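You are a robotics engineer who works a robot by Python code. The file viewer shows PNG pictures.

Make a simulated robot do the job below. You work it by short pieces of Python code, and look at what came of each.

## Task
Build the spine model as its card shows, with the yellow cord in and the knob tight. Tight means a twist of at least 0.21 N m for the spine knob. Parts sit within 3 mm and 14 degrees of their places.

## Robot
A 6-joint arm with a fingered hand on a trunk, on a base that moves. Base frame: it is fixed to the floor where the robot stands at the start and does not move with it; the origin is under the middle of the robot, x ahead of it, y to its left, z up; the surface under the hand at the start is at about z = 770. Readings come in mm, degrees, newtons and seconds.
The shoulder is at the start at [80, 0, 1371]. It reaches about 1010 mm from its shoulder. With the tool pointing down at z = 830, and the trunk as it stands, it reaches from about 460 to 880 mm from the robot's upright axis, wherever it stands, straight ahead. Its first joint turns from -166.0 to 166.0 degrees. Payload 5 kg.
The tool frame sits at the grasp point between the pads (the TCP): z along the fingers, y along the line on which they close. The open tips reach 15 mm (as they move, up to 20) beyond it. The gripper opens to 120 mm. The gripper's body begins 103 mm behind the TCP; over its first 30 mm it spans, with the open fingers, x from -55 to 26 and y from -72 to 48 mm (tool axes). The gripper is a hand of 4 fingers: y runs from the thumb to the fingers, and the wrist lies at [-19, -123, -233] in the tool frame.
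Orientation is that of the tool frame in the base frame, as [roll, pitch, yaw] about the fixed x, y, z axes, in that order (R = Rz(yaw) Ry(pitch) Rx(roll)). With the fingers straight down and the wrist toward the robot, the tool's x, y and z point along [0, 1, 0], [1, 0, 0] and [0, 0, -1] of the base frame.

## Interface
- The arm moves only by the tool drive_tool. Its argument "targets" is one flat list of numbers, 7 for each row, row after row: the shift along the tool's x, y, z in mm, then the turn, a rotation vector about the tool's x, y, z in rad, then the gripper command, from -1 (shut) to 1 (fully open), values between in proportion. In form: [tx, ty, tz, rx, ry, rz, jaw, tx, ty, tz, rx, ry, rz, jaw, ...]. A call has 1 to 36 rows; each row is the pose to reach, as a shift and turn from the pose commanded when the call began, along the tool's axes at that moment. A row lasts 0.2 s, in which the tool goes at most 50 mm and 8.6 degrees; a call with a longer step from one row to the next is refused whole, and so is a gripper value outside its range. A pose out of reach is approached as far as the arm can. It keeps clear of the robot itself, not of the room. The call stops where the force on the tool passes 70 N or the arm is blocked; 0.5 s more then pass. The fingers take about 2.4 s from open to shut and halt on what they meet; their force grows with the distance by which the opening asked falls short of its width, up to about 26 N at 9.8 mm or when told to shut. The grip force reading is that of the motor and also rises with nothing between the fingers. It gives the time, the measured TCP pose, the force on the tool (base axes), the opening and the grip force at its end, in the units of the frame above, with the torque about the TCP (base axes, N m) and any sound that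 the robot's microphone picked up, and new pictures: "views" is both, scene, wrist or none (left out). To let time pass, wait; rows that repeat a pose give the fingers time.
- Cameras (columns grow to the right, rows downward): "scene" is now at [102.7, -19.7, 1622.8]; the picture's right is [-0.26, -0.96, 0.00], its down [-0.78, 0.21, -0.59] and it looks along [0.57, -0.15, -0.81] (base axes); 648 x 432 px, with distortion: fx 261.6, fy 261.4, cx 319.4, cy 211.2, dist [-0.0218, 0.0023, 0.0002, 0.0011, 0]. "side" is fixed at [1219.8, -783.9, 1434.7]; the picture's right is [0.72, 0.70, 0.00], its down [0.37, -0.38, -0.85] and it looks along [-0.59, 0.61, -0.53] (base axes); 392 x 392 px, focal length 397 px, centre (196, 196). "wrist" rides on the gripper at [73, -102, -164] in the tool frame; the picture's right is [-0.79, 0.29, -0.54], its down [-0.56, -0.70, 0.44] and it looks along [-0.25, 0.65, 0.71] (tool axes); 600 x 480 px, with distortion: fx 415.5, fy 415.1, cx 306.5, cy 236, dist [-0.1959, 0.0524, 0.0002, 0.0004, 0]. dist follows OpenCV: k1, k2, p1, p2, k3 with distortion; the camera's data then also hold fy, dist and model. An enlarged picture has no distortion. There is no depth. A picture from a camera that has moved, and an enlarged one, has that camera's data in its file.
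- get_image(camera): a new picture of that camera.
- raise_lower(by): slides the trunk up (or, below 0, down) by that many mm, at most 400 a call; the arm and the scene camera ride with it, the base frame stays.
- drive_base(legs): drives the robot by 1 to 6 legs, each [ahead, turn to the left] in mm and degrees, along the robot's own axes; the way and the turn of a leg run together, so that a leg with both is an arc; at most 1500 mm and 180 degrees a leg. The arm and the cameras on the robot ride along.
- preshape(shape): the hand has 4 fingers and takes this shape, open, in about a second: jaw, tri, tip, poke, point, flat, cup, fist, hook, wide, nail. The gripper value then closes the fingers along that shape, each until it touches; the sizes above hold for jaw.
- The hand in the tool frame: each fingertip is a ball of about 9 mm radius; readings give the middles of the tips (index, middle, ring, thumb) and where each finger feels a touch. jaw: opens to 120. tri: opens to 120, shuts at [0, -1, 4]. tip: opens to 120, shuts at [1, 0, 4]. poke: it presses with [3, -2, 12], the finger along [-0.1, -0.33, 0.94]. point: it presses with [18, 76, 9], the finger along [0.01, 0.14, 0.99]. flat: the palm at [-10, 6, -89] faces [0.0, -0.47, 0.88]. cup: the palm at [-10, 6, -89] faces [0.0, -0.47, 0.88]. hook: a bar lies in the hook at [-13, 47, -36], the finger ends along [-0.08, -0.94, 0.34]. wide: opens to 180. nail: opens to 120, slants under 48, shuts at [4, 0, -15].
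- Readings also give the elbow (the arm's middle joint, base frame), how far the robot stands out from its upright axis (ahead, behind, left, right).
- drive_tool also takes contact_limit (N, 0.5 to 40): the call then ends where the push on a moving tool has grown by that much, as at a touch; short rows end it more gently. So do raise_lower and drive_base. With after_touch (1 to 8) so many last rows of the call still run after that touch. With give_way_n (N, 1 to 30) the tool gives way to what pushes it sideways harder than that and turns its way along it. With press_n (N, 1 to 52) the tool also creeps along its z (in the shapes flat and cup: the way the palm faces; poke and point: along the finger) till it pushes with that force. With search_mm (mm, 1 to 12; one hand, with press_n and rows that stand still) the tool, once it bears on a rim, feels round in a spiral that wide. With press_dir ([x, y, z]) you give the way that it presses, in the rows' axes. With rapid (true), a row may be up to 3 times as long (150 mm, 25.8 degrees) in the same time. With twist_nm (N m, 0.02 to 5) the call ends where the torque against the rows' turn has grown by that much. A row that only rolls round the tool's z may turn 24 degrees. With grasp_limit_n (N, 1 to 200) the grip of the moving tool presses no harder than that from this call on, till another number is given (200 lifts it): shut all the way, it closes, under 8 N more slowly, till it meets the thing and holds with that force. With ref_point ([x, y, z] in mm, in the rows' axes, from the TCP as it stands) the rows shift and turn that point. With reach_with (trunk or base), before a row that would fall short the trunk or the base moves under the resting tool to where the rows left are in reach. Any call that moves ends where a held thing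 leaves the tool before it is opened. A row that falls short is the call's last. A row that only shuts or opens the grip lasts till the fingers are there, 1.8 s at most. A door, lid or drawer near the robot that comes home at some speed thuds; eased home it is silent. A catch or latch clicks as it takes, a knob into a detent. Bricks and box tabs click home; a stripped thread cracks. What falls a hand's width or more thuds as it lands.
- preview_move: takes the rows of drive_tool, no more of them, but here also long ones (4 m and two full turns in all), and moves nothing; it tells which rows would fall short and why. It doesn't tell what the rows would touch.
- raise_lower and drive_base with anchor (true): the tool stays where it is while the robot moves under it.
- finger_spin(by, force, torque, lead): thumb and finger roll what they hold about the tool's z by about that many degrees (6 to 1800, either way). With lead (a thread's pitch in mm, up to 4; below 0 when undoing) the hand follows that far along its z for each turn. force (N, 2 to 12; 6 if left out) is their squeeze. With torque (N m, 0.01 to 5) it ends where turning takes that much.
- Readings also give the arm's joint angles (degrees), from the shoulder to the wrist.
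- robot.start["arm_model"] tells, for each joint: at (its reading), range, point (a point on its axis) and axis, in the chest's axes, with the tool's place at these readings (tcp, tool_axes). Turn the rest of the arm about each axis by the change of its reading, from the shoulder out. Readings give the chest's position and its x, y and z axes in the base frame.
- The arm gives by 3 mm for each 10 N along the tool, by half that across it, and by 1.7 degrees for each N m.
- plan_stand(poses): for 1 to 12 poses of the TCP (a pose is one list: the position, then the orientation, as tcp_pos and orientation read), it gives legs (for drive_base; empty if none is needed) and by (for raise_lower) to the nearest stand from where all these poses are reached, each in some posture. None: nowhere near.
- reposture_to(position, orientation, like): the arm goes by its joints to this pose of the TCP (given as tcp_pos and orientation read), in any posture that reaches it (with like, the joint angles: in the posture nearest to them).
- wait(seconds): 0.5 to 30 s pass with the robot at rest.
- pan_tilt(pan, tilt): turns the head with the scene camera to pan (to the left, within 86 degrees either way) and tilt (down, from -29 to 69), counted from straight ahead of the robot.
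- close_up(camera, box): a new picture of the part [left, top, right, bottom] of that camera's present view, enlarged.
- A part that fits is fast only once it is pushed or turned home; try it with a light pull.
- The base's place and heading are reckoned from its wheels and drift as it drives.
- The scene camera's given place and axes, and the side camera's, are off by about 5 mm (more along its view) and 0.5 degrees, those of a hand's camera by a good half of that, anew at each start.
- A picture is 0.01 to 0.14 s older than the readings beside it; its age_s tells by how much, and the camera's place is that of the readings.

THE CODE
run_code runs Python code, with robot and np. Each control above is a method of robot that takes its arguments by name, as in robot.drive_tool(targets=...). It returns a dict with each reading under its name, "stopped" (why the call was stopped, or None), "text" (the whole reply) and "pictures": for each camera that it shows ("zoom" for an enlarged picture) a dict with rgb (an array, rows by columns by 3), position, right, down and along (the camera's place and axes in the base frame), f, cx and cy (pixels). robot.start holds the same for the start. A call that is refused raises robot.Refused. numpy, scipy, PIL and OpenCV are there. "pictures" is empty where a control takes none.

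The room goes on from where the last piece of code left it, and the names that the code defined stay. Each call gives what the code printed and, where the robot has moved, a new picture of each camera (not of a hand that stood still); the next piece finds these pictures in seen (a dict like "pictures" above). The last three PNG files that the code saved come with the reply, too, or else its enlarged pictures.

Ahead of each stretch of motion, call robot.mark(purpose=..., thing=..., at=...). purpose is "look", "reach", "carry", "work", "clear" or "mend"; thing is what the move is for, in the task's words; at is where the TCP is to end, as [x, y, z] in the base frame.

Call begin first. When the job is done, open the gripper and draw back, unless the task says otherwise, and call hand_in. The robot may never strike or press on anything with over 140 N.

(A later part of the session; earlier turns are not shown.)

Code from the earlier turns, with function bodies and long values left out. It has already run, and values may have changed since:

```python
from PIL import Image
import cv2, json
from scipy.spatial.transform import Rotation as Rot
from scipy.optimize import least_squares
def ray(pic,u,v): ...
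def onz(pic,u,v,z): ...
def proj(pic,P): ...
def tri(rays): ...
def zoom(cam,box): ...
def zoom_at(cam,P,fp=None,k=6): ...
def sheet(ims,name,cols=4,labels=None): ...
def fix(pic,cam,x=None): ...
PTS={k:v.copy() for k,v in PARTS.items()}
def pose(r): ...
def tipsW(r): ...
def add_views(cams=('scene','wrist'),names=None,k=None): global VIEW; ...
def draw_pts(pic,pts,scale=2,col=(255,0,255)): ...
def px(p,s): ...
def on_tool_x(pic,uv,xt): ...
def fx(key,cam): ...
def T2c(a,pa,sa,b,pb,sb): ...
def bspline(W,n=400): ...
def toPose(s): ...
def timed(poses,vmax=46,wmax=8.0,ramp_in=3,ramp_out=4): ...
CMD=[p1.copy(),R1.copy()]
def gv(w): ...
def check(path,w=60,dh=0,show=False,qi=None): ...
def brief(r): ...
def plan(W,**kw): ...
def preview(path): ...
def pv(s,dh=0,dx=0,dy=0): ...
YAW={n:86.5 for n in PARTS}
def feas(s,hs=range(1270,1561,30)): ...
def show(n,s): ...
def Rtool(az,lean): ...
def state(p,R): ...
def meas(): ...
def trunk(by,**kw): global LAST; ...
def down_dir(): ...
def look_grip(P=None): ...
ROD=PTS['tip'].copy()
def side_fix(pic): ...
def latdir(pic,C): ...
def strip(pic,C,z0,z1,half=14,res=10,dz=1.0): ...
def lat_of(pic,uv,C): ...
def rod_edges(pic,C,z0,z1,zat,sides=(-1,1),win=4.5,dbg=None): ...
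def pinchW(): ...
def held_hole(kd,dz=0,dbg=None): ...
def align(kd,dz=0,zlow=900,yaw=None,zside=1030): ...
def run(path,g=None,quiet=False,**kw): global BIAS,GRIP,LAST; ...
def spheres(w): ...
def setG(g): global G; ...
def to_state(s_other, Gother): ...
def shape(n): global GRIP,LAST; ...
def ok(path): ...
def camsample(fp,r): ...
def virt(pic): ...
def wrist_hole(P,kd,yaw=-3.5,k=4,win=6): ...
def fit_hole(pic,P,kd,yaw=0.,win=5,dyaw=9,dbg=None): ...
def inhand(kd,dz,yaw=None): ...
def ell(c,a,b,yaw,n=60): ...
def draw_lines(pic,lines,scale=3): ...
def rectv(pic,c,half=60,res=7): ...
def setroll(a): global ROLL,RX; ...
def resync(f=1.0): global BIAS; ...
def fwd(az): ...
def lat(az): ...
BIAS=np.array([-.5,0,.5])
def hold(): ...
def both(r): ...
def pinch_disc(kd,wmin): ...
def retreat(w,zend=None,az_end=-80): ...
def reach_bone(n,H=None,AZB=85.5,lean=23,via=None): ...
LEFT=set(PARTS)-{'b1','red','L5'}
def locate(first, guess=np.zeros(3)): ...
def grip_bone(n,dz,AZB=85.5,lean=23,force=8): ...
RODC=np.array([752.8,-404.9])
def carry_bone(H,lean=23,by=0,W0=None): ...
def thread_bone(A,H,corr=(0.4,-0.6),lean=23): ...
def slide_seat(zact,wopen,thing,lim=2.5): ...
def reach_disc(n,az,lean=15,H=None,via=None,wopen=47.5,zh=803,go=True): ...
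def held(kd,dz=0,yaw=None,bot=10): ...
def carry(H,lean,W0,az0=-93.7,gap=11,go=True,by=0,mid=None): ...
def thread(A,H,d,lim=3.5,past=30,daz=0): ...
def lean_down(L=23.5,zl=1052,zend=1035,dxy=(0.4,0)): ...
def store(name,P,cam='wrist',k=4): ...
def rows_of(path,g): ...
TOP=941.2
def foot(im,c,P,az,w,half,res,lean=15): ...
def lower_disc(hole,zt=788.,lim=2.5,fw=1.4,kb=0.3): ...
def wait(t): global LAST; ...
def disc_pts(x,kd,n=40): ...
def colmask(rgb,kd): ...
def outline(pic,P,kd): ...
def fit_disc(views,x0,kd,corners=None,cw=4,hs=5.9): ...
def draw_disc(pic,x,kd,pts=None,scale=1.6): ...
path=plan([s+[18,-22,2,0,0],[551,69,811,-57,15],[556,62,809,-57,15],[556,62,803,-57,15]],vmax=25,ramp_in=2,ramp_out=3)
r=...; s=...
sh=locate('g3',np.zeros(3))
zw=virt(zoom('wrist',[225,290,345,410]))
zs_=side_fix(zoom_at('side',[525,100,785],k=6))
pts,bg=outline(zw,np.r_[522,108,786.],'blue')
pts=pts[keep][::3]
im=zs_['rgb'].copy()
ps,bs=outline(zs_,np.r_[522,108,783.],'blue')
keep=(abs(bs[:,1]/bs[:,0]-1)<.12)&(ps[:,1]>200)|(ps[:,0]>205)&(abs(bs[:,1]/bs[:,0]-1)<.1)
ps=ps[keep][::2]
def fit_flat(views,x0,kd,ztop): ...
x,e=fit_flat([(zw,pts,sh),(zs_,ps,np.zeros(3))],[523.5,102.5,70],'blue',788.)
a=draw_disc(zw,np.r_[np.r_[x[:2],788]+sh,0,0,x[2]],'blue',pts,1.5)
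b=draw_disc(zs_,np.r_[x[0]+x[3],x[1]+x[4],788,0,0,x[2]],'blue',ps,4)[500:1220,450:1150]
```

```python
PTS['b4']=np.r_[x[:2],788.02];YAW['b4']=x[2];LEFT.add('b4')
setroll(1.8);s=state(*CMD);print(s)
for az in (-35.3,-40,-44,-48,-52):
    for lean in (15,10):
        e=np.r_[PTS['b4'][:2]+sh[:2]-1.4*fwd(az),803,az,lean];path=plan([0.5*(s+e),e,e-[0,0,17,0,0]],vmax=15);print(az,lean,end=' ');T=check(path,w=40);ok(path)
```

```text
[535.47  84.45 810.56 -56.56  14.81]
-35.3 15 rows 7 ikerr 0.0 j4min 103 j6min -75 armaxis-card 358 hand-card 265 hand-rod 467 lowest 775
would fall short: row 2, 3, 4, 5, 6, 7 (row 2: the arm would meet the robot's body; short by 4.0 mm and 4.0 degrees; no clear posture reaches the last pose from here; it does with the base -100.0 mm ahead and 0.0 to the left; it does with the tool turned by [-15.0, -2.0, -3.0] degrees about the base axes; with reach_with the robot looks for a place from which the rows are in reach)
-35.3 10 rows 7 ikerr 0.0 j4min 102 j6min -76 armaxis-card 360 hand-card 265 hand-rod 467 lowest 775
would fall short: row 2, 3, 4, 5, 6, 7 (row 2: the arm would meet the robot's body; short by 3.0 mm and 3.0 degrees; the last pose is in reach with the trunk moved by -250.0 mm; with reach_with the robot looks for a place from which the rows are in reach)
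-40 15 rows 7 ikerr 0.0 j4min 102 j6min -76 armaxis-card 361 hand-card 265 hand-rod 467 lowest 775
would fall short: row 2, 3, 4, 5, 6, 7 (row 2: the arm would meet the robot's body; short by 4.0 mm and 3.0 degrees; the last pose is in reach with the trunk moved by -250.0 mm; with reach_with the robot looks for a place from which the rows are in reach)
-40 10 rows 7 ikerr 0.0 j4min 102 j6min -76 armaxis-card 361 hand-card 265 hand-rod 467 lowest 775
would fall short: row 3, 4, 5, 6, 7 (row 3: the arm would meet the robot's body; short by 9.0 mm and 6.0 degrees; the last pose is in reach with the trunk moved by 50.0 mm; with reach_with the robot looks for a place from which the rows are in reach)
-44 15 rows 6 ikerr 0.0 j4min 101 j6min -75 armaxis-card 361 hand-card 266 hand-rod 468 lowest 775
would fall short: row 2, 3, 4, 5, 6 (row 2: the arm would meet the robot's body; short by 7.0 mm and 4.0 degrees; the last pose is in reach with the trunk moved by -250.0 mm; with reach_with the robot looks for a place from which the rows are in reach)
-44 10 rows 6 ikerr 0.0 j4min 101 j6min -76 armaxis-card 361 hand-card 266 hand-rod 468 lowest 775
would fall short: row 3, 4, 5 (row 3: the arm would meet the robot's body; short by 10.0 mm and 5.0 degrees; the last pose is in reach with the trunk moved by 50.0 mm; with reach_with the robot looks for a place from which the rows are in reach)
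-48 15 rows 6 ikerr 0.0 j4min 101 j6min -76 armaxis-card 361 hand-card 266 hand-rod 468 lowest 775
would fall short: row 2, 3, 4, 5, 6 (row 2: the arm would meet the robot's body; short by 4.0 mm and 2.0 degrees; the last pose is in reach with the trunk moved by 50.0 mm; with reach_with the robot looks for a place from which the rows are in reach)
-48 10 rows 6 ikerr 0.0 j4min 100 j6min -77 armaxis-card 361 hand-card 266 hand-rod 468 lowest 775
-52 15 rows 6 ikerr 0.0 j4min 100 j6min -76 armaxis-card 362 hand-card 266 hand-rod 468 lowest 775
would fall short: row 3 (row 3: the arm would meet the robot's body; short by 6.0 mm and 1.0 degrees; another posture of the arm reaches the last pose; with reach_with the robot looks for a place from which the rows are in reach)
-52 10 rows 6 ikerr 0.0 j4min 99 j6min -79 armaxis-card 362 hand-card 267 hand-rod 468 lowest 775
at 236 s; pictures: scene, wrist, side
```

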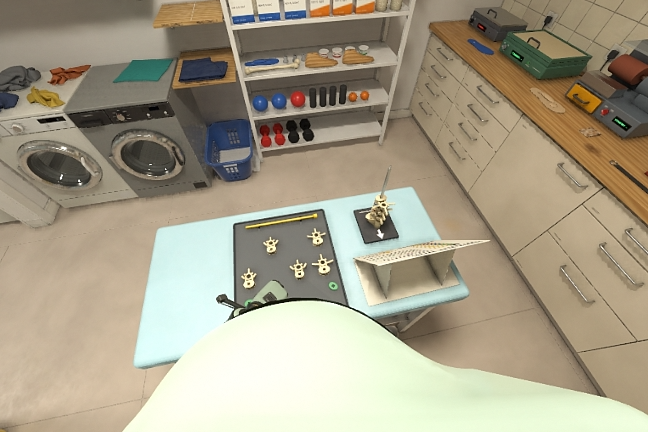

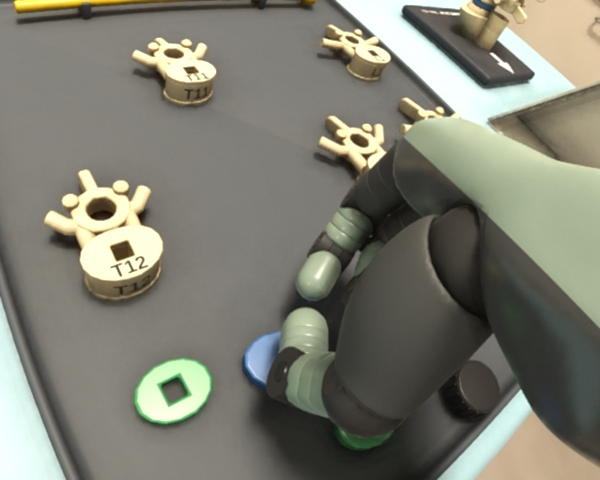

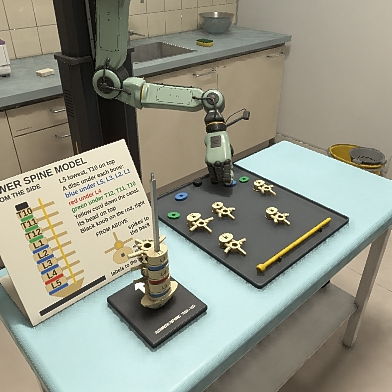

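```python
robot.mark(purpose='mend',thing='blue disc',at=[522.,103.,772.])
az,lean=-50,9
e=np.r_[PTS['b4'][:2]+sh[:2]-1.4*fwd(az),803,az,lean];path=plan([np.r_[0.5*(s+e)[:2],811,-55,10.5],e+[0,0,6,0,0],e],vmax=12,ramp_in=1,ramp_out=2)
T=check(path,w=40);assert ok(path+[toPose(e-[0,0,d,0,0]) for d in (5,10,15,18)])
r=run(path+path[-1:],gv(40))
sh=locate('b4',sh);o=wrist_hole(PTS['b4']+sh,'blue',yaw=YAW['b4']-90);print(o['P'],o['yaw'],o['size']);Image.fromarray(o['img']).save('c.png');look_grip()
```

```text
rows 4 ikerr 0.0 j4min 102 j6min -80 armaxis-card 362 hand-card 268 hand-rod 470 lowest 792
t 236.8 stopped None | pinch [519.9  100.76 801.24 -50.07   9.1 ] | err [-0.17  0.31 -1.76] [ 0.22  0.05 -0.07] | F [0.0, 0.0, 0.1] T [0.01, 0.01, 0.02] | w 39.9 0.1 | tips [2.7, 29.6, -15.0] [1.6, -30.2, -16.2] | h 1469.5 q [-39. -16.   0. 102. -39. -80.  97.]
shift [-0.39 -2.91 -1.34] {'b4': np.float64(0.8), 'T12': np.float64(0.7)}
[521.7   99.58 786.68] -31.4962246154563 [11.1 10.9]
at 237 s; pictures: scene, wrist, side, c.png, a.png, b.png
```

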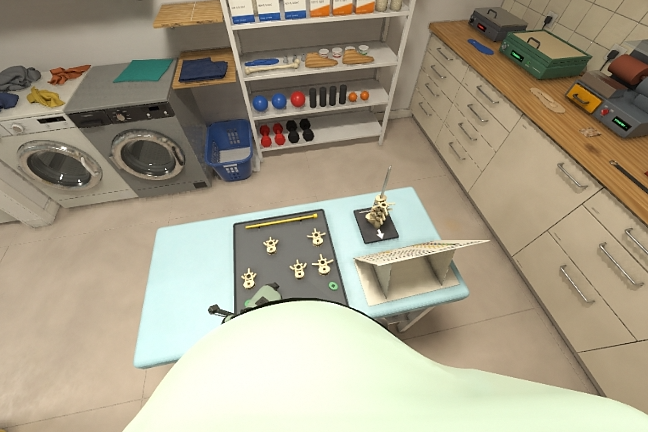

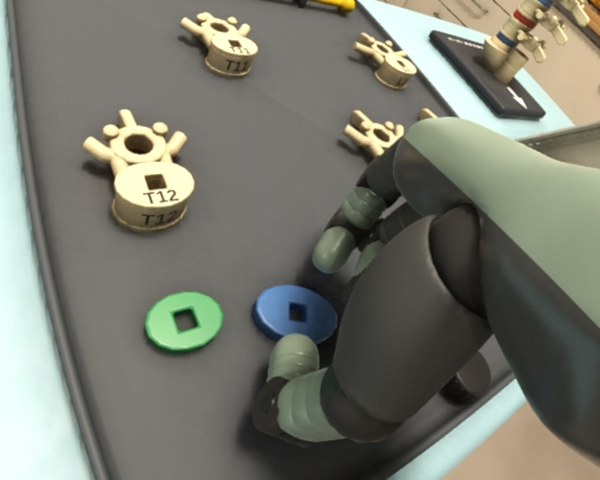

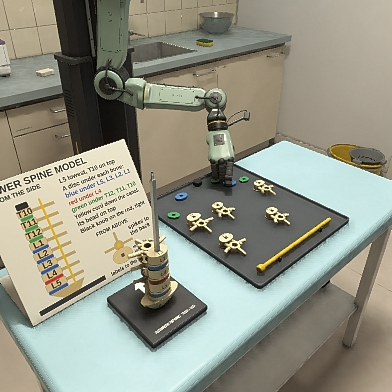

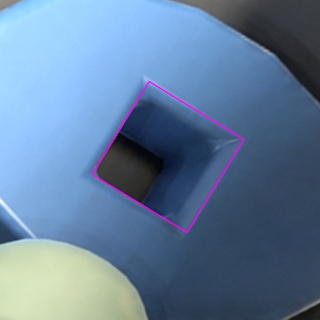

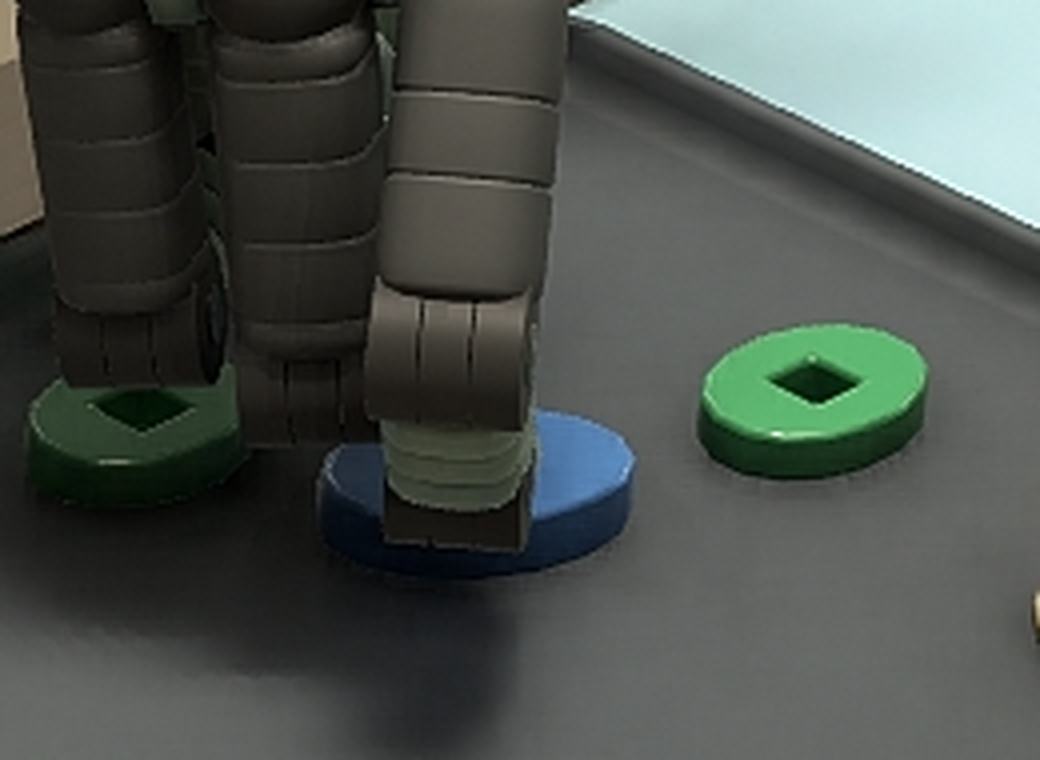

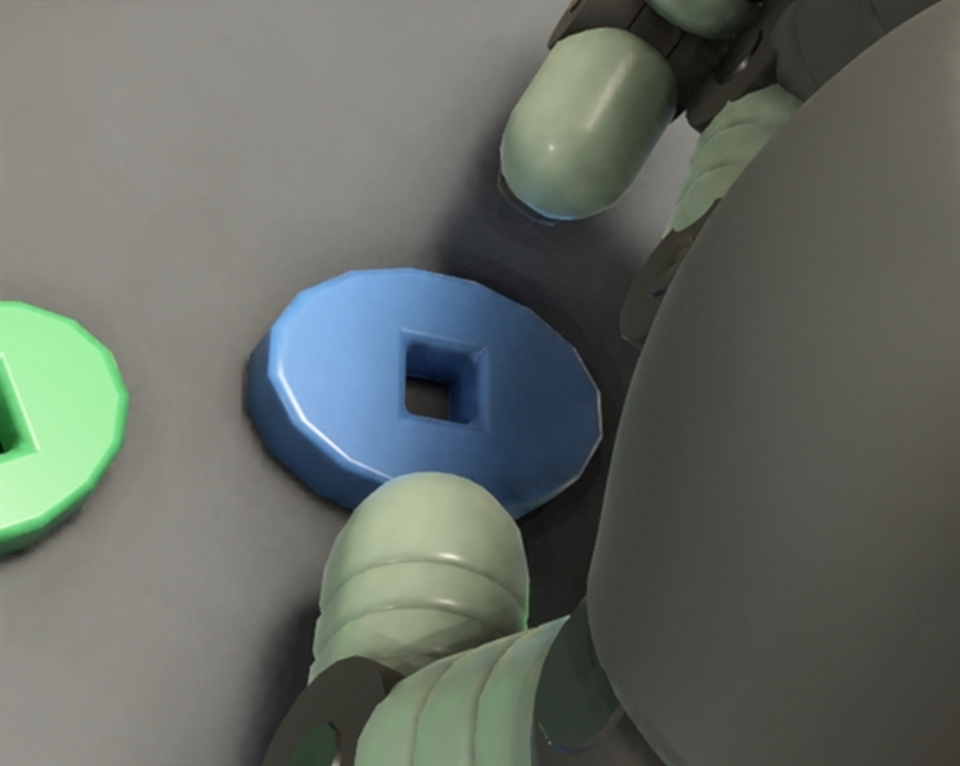

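```python
s=state(*CMD);az,lean=-48,8;xy=np.array([521.0,100.5])-1.2*fwd(az)
path=[toPose(np.r_[0.5*s[:2]+0.5*xy,802,-49,8.5])]+[toPose(np.r_[xy,z,az,lean]) for z in [800]+list(np.arange(797,782,-2.))];assert ok(path)
r=run(path,contact_limit=2.5);print(r.get('touch'))
o=inhand('blue',0,yaw=-31.5);look_grip()
```

```text
t 239.4 stopped stopped in row 10: the force on the tool changed by as much as was asked; the commanded pose now lies on the row's line, as far along as the tool got | pinch [520.35 100.59 787.14 -48.27   8.3 ] | err [ 0.26  0.98 -1.06] [ 0.35 -0.09 -0.27] | F [0.2, -0.7, 0.9] T [0.0, 0.03, -0.04] | w 40.1 0.1 | tips [2.7, 29.6, -15.0] [1.6, -30.2, -16.2] | h 1469.5 q [-38. -15.   0. 100. -39. -77.  96.]
[None, None, None, [-3.2, -29.1, -7.0]]
in hand: forward 1.21 toward index 0.66 yaw 15.6 [10.9 10.9]
at 239 s; pictures: scene, wrist, side, a.png, b.png
```

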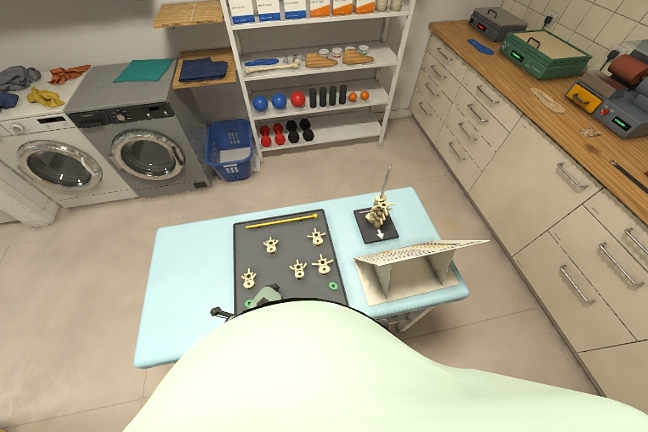

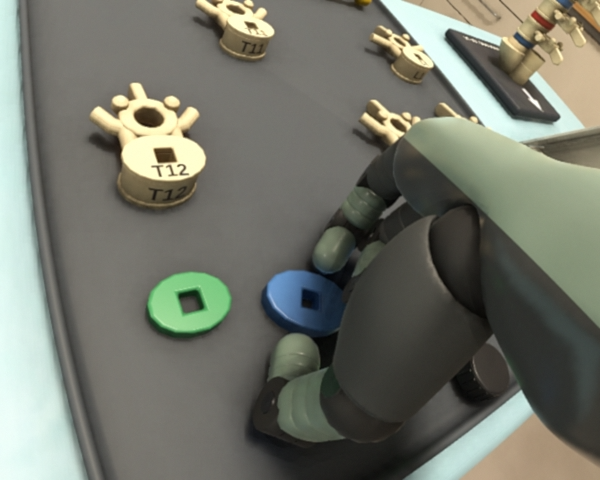

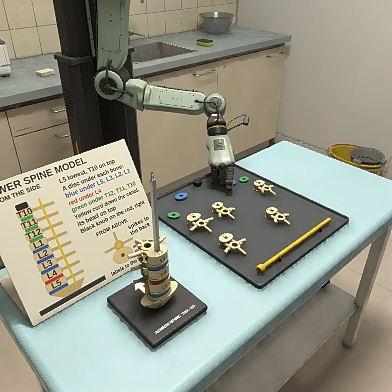

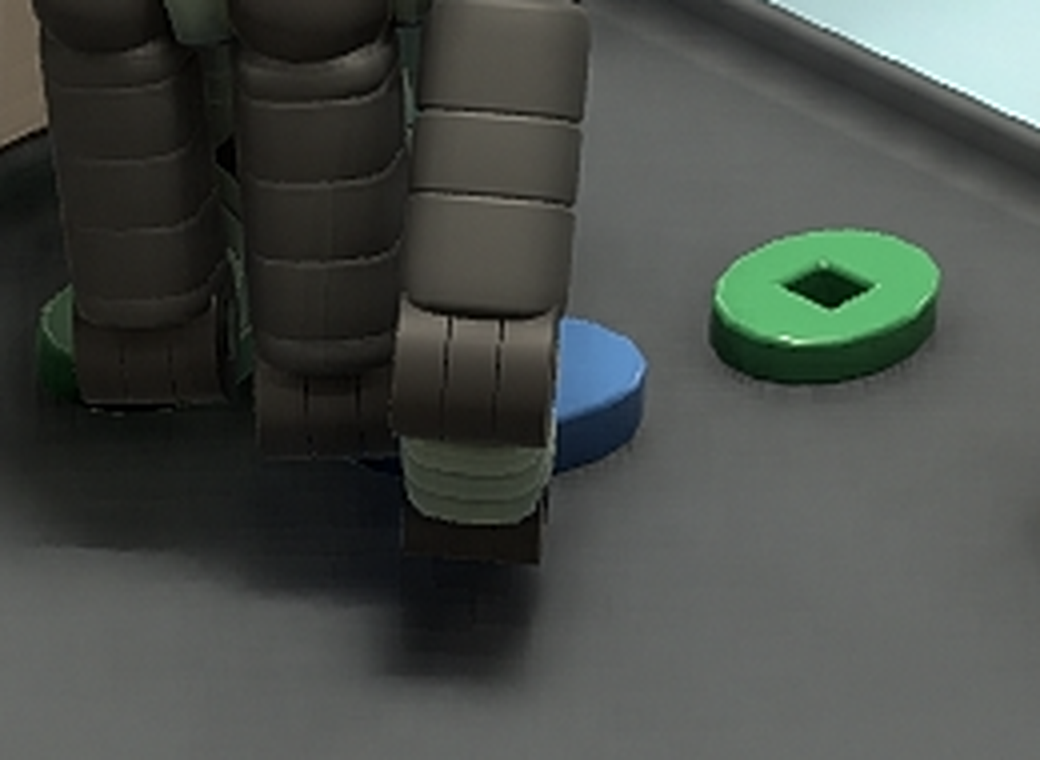

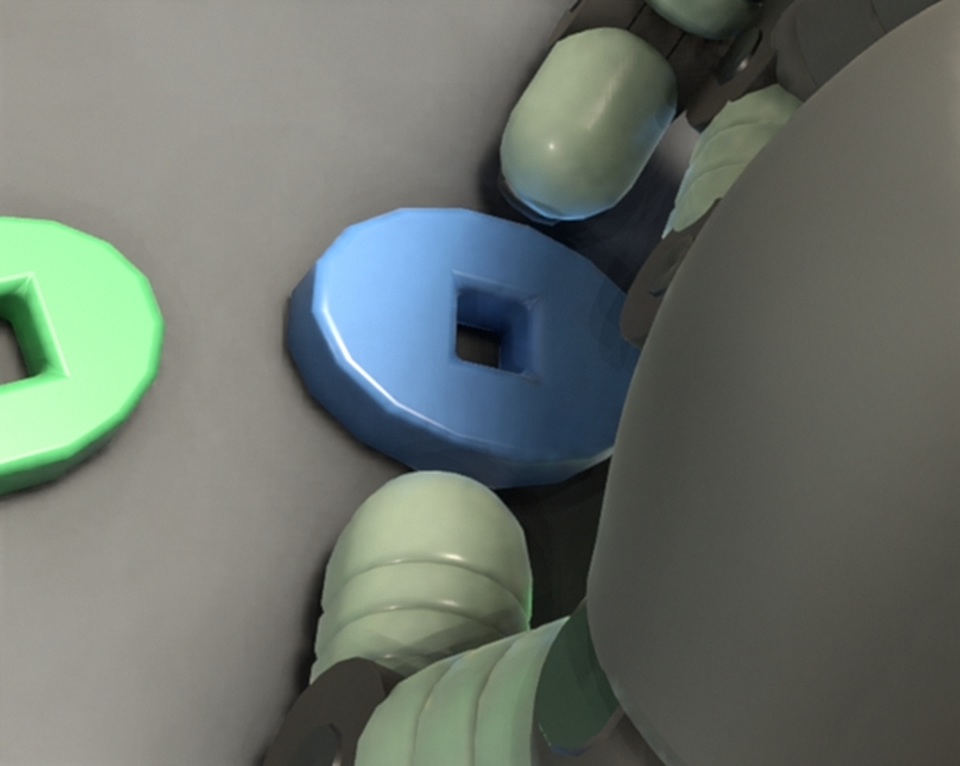

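```python
robot.mark(purpose='carry',thing='blue disc',at=[float(ROD[0]),float(ROD[1]),float(TOP-5)])
good=pinch_disc('blue',22);print(good)
o=inhand('blue',0,yaw=-35);look_grip();Image.fromarray(o['img']).save('c.png')
```

```text
t 241.2 stopped None | pinch [521.45 101.39 785.44 -48.27   8.3 ] | err [ 1.36  1.78 -2.76] [ 0.35 -0.09 -0.27] | F [-1.4, 0.6, 3.5] T [0.02, 0.0, 0.02] | w 27.1 5.2 | tips [4.2, 22.3, -15.4] [2.7, -23.8, -17.3] | h 1469.6 q [-38. -15.   0.  99. -39. -77.  96.]
[[2.6, 15.0, -15.4], None, None, [2.4, -18.8, -13.5]]
t 242.3 stopped None | pinch [522.27 101.3  806.64 -48.27   8.2 ] | err [ 2.16  1.68 -1.56] [ 0.28 -0.02 -0.27] | F [-0.5, 0.6, -0.4] T [-0.03, 0.01, -0.04] | w 26.9 5.0 | tips [4.2, 22.3, -15.4] [2.7, -23.8, -17.3] | h 1469.5 q [-38. -16.   0. 103. -39. -79.  94.]
[[3.2, 14.4, -14.9], None, None, [4.0, -15.3, -15.7]]
True
in hand: forward 1.24 toward index -0.7 yaw 15.1 [11.  10.9]
at 242 s; pictures: scene, wrist, side, a.png, b.png, c.png
```

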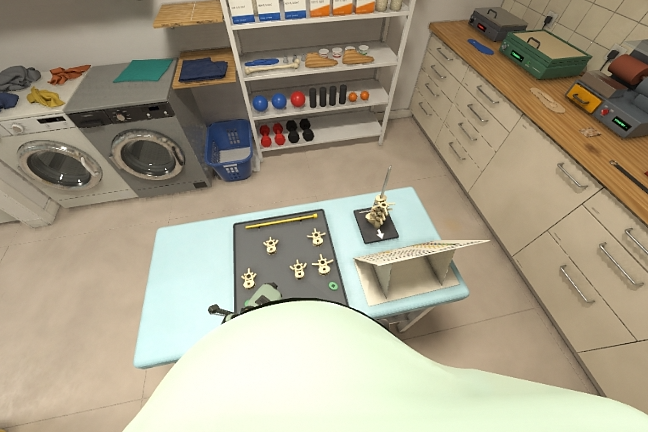

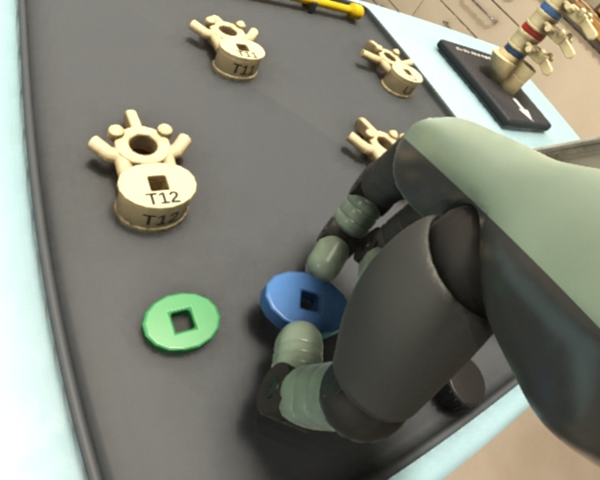

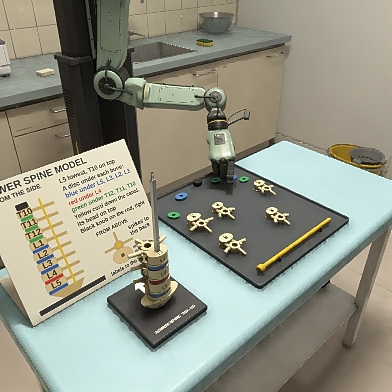

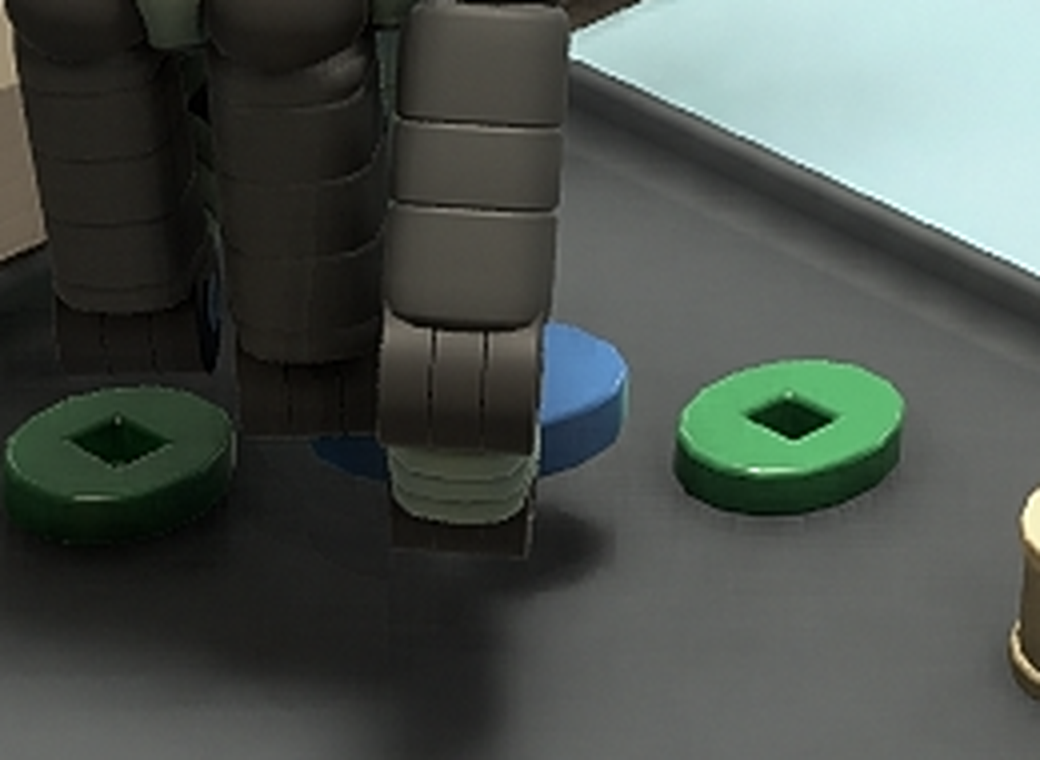

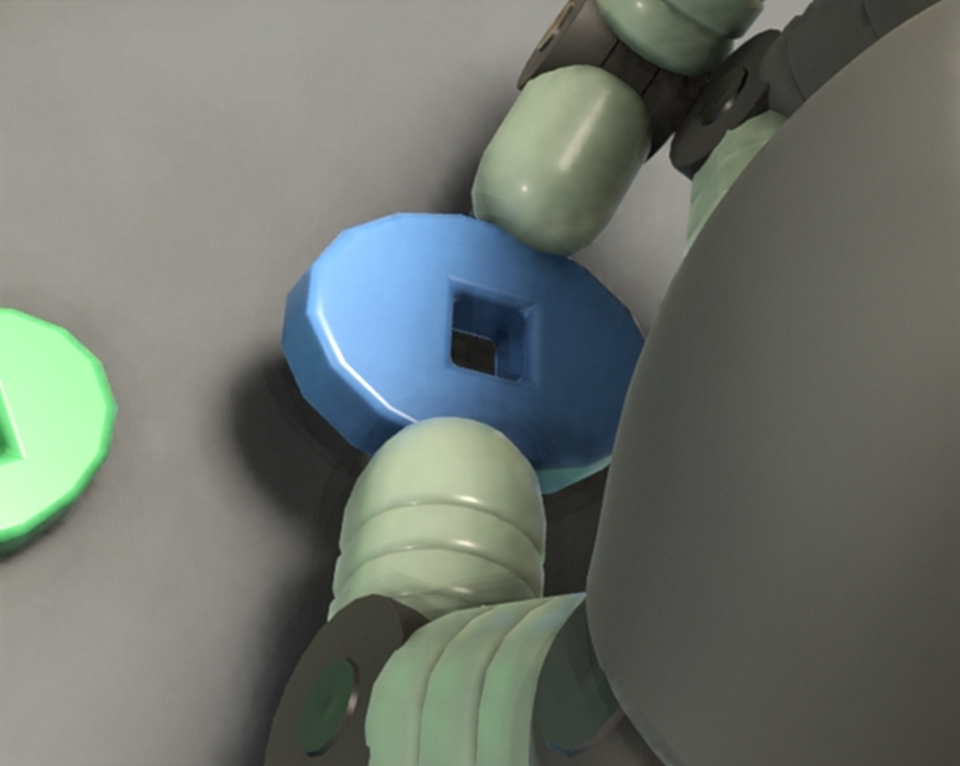

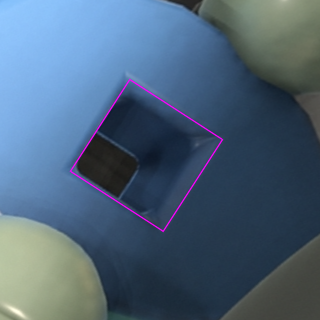

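```python
H=held('blue',0,-33);LEFT.discard('b4');print(H)
def carry2(H,lean,W0,az0,gap=33,mid=None,go=True,appr=(-25,70)):
    s=state(*CMD);AZR=az0-H['yaw'];xy=RODC+[0.3,-0.5]-H['f']*fwd(AZR)-H['l']*lat(AZR);zh=1112.3+H['bot']+gap-BIAS[2]*.3
    W=[s+w for w in W0]+(mid if mid is not None else [])+[np.r_[xy+appr,zh+42,AZR,lean],np.r_[xy,zh+32,AZR,lean],np.r_[xy,zh+18,AZR,lean],np.r_[xy,zh+9,AZR,lean],np.r_[xy,zh,AZR,lean]]
    path=plan(W,ramp_out=6);T=check(path,w=40);assert ok(path) and T[:,3].min()>85 and T[:,4].min()>30
    if not go: return path
    r=run(path);print(r.get('touch'));assert both(r)
    return inhand(H['kd'],H['top'],yaw=-3.7)
o=carry2(H,8,[[12,0,30,-2,0],[120,-60,150,0,0]],-3.7)
zw=virt(zoom('wrist',[235,255,355,375]));zs_=side_fix(zoom_at('side',pinchW()-[0,0,20],k=6))
Image.fromarray(draw_pts(zw,[ROD-[0,0,BIAS[2]],o['P']],1.6)).save('a.png');Image.fromarray(draw_pts(zs_,[ROD,pinchW()],2.4)).save('b.png')
```

```text
in hand: forward 1.23 toward index -0.71 yaw 15.1 [11.  10.9]
{'kd': 'blue', 'top': 0, 'bot': 10, 'f': np.float64(1.23100207682659), 'l': np.float64(-0.708627047890406), 'yaw': np.float64(15.095691678600922)}
rows 21 ikerr 0.0 j4min 85 j6min -102 armaxis-card 162 hand-card 194 hand-rod 35 lowest 807
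t 247.1 stopped None | pinch [ 752.99 -407.37 1152.74  -19.      7.8 ] | err [-0.41 -0.63 -3.09] [-0.19  0.06 -0.2 ] | F [0.1, -0.6, -0.5] T [-0.02, 0.02, 0.03] | w 26.2 4.8 | tips [4.3, 21.3, -14.7] [3.5, -24.1, -16.3] | h 1469.5 q [ 44.  41.   0.  85.  21. -92. -15.]
[[1.9, 14.9, -12.6], None, None, [2.8, -16.0, -14.5]]
in hand: forward 1.54 toward index -1.44 yaw 15.1 [11.1 10.6]
at 247 s; pictures: scene, wrist, side, a.png, b.png
```

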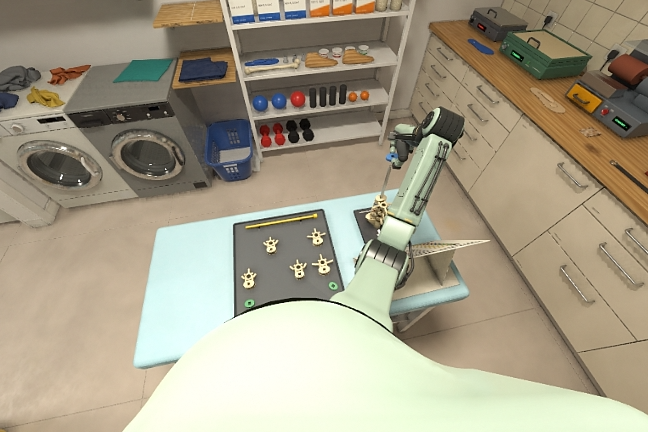

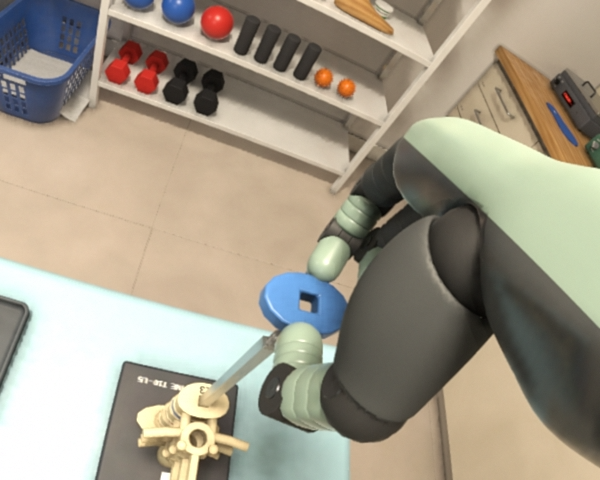

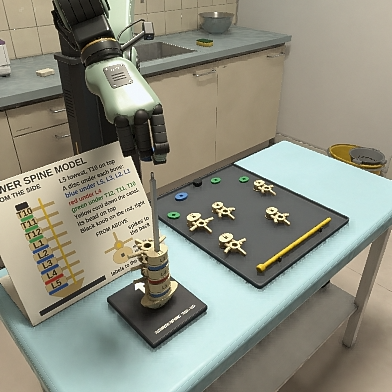

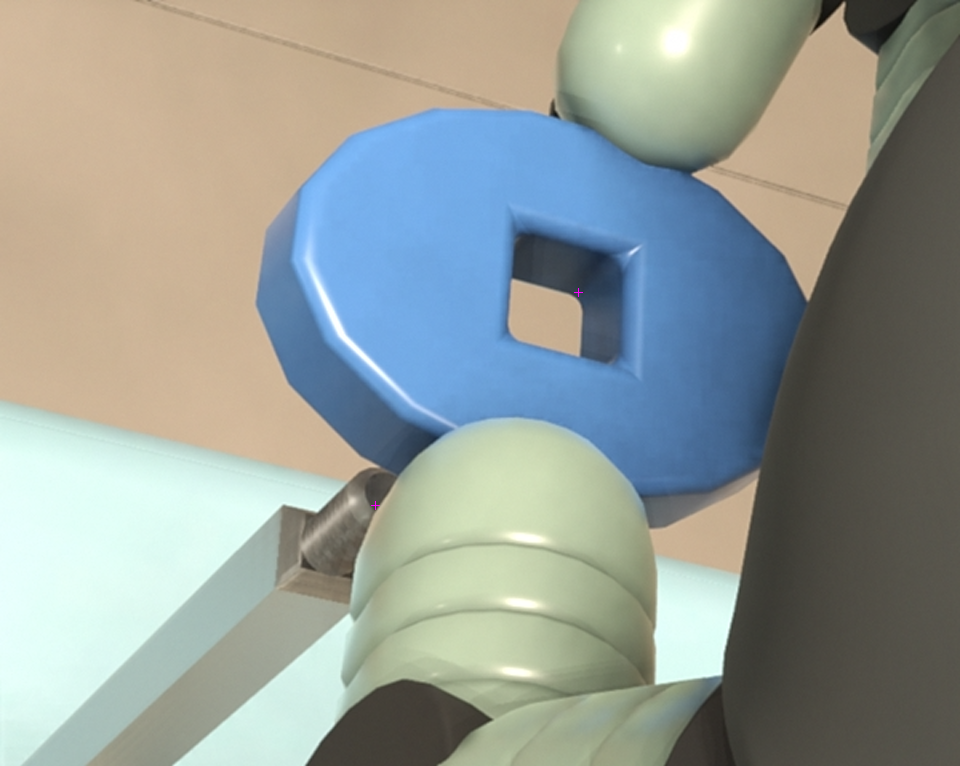

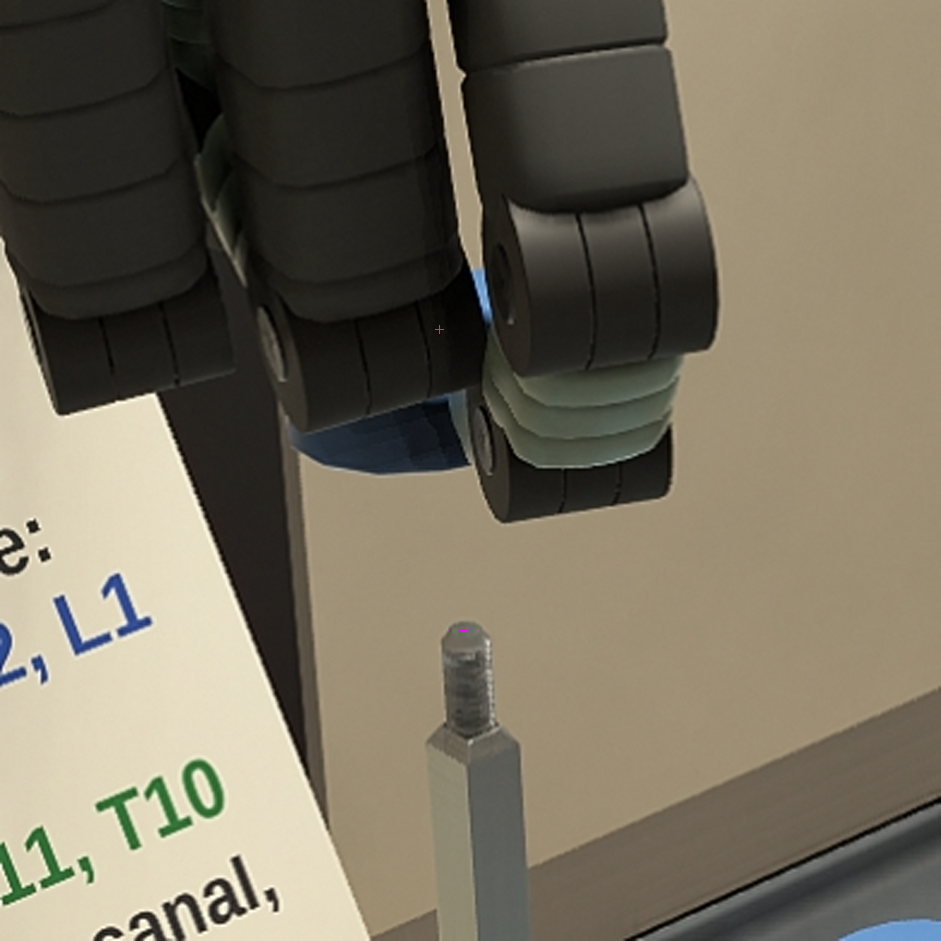

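```python
def shifted(pic,uv,P):
    # move the camera so that its ray through uv meets P
    o,d=ray(pic,*uv);q=dict(pic);v=np.array(P)-o;q['position']=o+v-d*(v@d);return q
def px(a,k): return (np.array(a,float)+.5)/k-.5
Rr=Rot.from_euler('z',-3.8,degrees=True)
print('rod corners proj',(proj(zw,np.r_[ROD[:2],1096.7-BIAS[2]]+Rr.apply([[4,4,0],[-4,4,0],[-4,-4,0]]))+.5)*1.6-.5,'tip',(proj(zw,ROD-[0,0,BIAS[2]])+.5)*1.6)
for nm,uv,zz,off in (('c1',(283,505),1096.7,[4,4,0]),('c2',(278,588),1096.7,[-4,4,0]),('tip',(381,485),1112.3,[0,0,0])):
    print(nm,onz(zw,*px(uv,1.6),zz-BIAS[2])-Rr.apply(off))
print('side shoulder',[ (tri([ray(zs_,*px(uv,2.4)),(np.r_[ROD[:2],0]+Rr.apply(off),np.array([0,0,1.]))])[0]) for uv,off in (((427,745),[-4,-4,0]),((468,762),[4,-4,0]),((521,743),[4,4,0]))])
cn=px([[512,206],[643,245],[640,378],[500,340]],1.6);hc=cn.mean(0)
for dz in (0,-1.5,-3): print('hole at',dz,onz(zw,*hc,state(*CMD)[2]+dz))
zc=fix(zoom_at('scene',pinchW()-[0,0,20],k=6),'scene');Image.fromarray(draw_pts(zc,[ROD,pinchW()],2)).save('c.png')
ps,bs=outline(zs_,pinchW()+[0,0,-10],'blue');keep=(bs[:,0]>80);ps=ps[keep]
pw,bw=outline(zw,state(*CMD)[:3],'blue');keep=((bw[:,0]>bw[:,1]*1.05)&(bw[:,0]>150))|(bw[:,2]>225);pw=pw[keep][::4]
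zw2=shifted(zw,px((278,588),1.6),np.r_[ROD[:2],1096.7]+Rr.apply([-4,4,0]))
x,e=fit_disc([(zw2,pw),(zs_,ps)],np.r_[pinchW(),0,0,86],'blue',[(zw2,cn)]);print(x,e,'hole-rod',x[:2]-ROD[:2])
Image.fromarray(draw_disc(zw2,x,'blue',pw)).save('a.png');Image.fromarray(draw_disc(zs_,x,'blue',ps,2.4)).save('b.png')
```

```text
rod corners proj [[272.65 516.07]
 [262.94 600.35]
 [345.8  618.59]] tip [[375.98 505.26]]
c1 [ 752.57 -406.45 1099.26]
c2 [ 752.69 -406.87 1099.26]
tip [ 753.27 -406.   1114.86]
side shoulder [array([ 747.2 , -409.09, 1096.64]), array([ 755.22, -409.59, 1097.68]), array([ 755.72, -401.64, 1097.17])]
hole at 0 [ 752.42 -404.52 1155.83]
hole at -1.5 [ 753.27 -405.28 1154.33]
hole at -3 [ 754.13 -406.04 1152.83]
[ 751.79 -403.8  1152.7     0.18    2.59   84.92] 0.13547272259553783 hole-rod [0.44 1.7 ]
at 247 s; pictures: c.png, a.png, b.png
```

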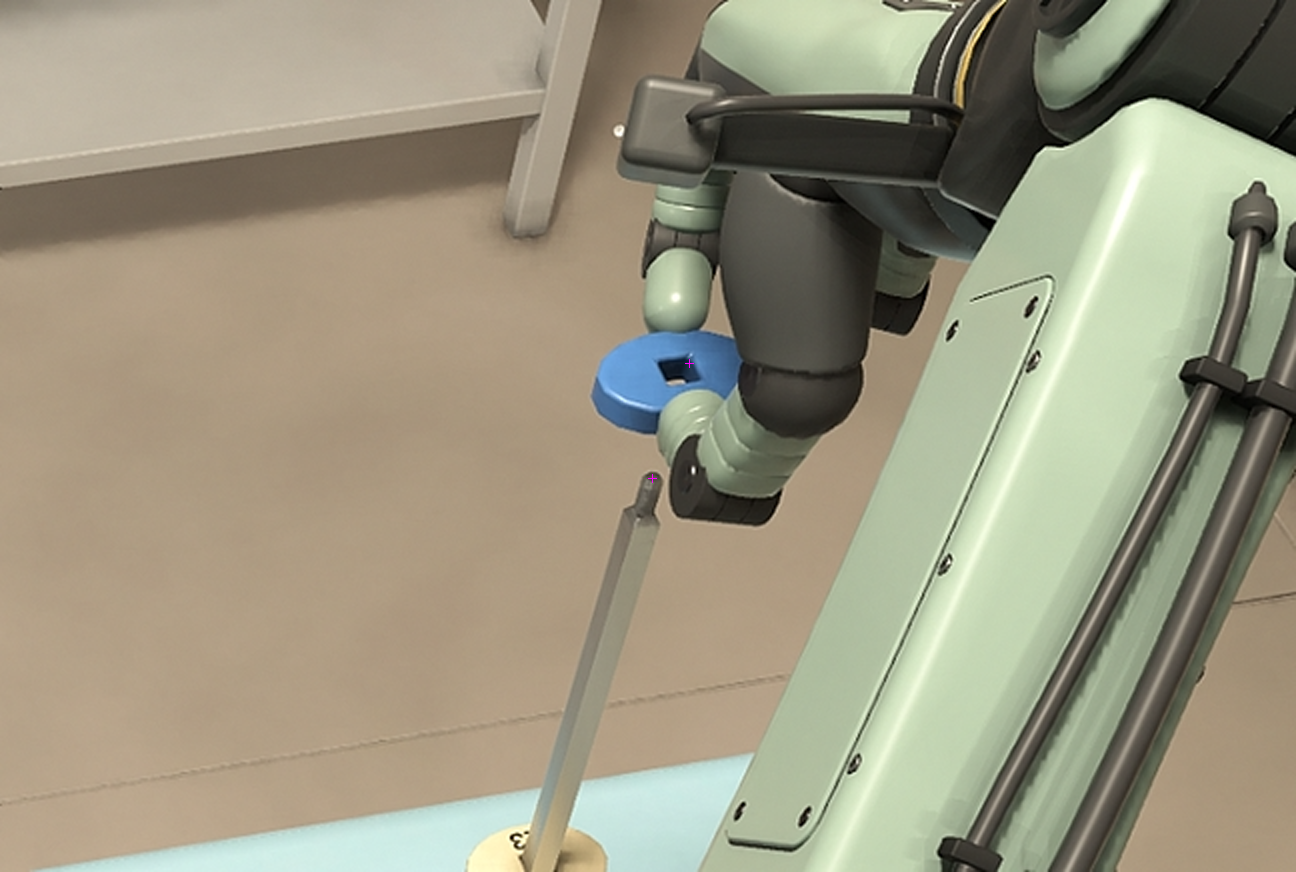

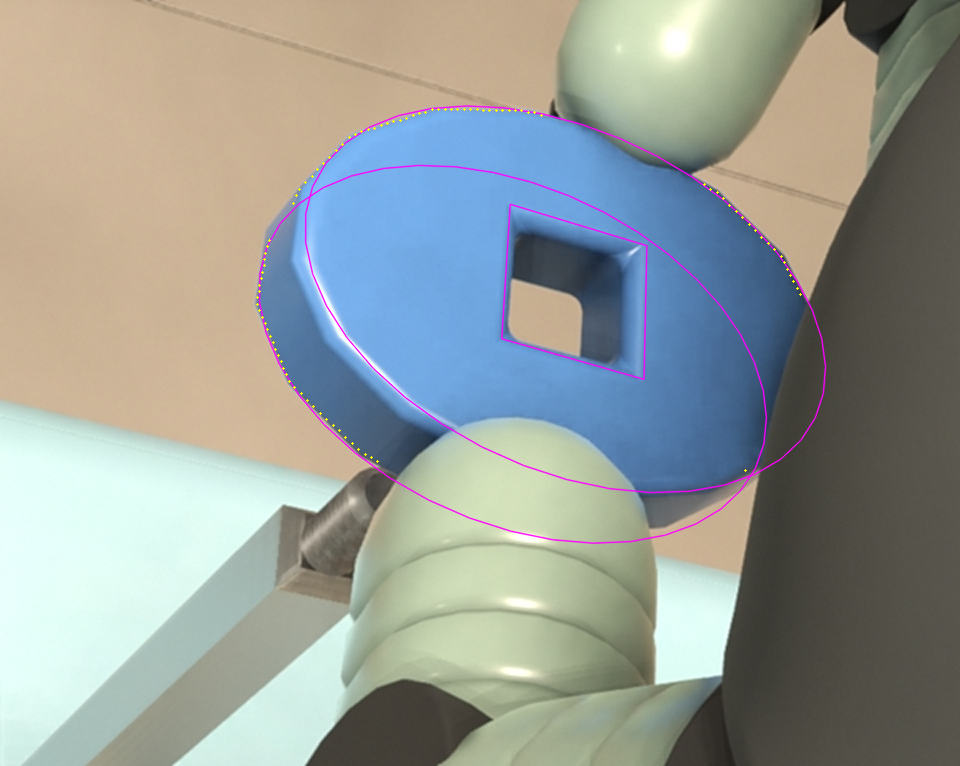

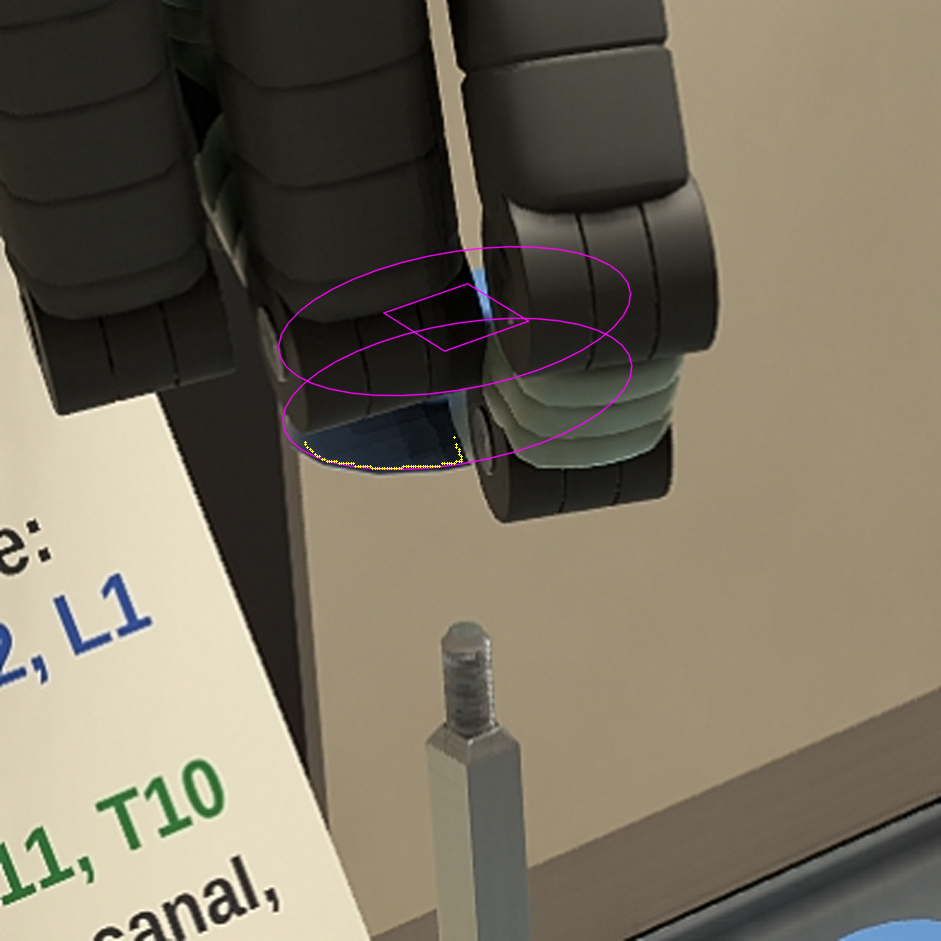

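```python
A=dict(P=x[:3]-[0,0,0.5]);H['top']=0
def thread(A,H,d,lim=3.5,past=30,daz=0):
    s=state(*CMD);XY=s[:2]+d;AZ=s[3]+daz;gap=A['P'][2]-H['top']-H['bot']-1112.3
    ds=[1.5]+list(np.arange(5,gap-5,4.8));ds+=list(np.arange(ds[-1]+3.5,gap+13,3.5))+[gap+a for a in (14.5,16.5,18.5,21,24,28,33,39) if a<=past]
    r=run([toPose(np.r_[XY,s[2]-d_,AZ,s[4]]) for d_ in ds],contact_limit=lim)
    print(r.get('touch'));o=inhand(H['kd'],H['top'],yaw=-3.7);return r
r=thread(A,H,np.array([-0.4,-1.4]),daz=0.8,past=33);look_grip()
```

```text
t 251.3 stopped None | pinch [ 752.9  -407.04 1087.64  -18.11    8.4 ] | err [-0.01  1.25 -5.28] [ 0.35 -0.22 -0.12] | F [-0.7, -1.2, -0.3] T [0.05, 0.01, -0.03] | w 26.4 4.6 | tips [4.3, 21.3, -14.7] [1.8, -23.1, -14.9] | h 1469.5 q [ 44.  37.   0.  81.  22. -85. -19.]
[[2.0, 14.9, -12.6], None, None, [2.9, -16.0, -15.3]]
in hand: forward 0.84 toward index -0.94 yaw 14.8 [12.  11.2]
at 251 s; pictures: scene, wrist, side, a.png, b.png
```

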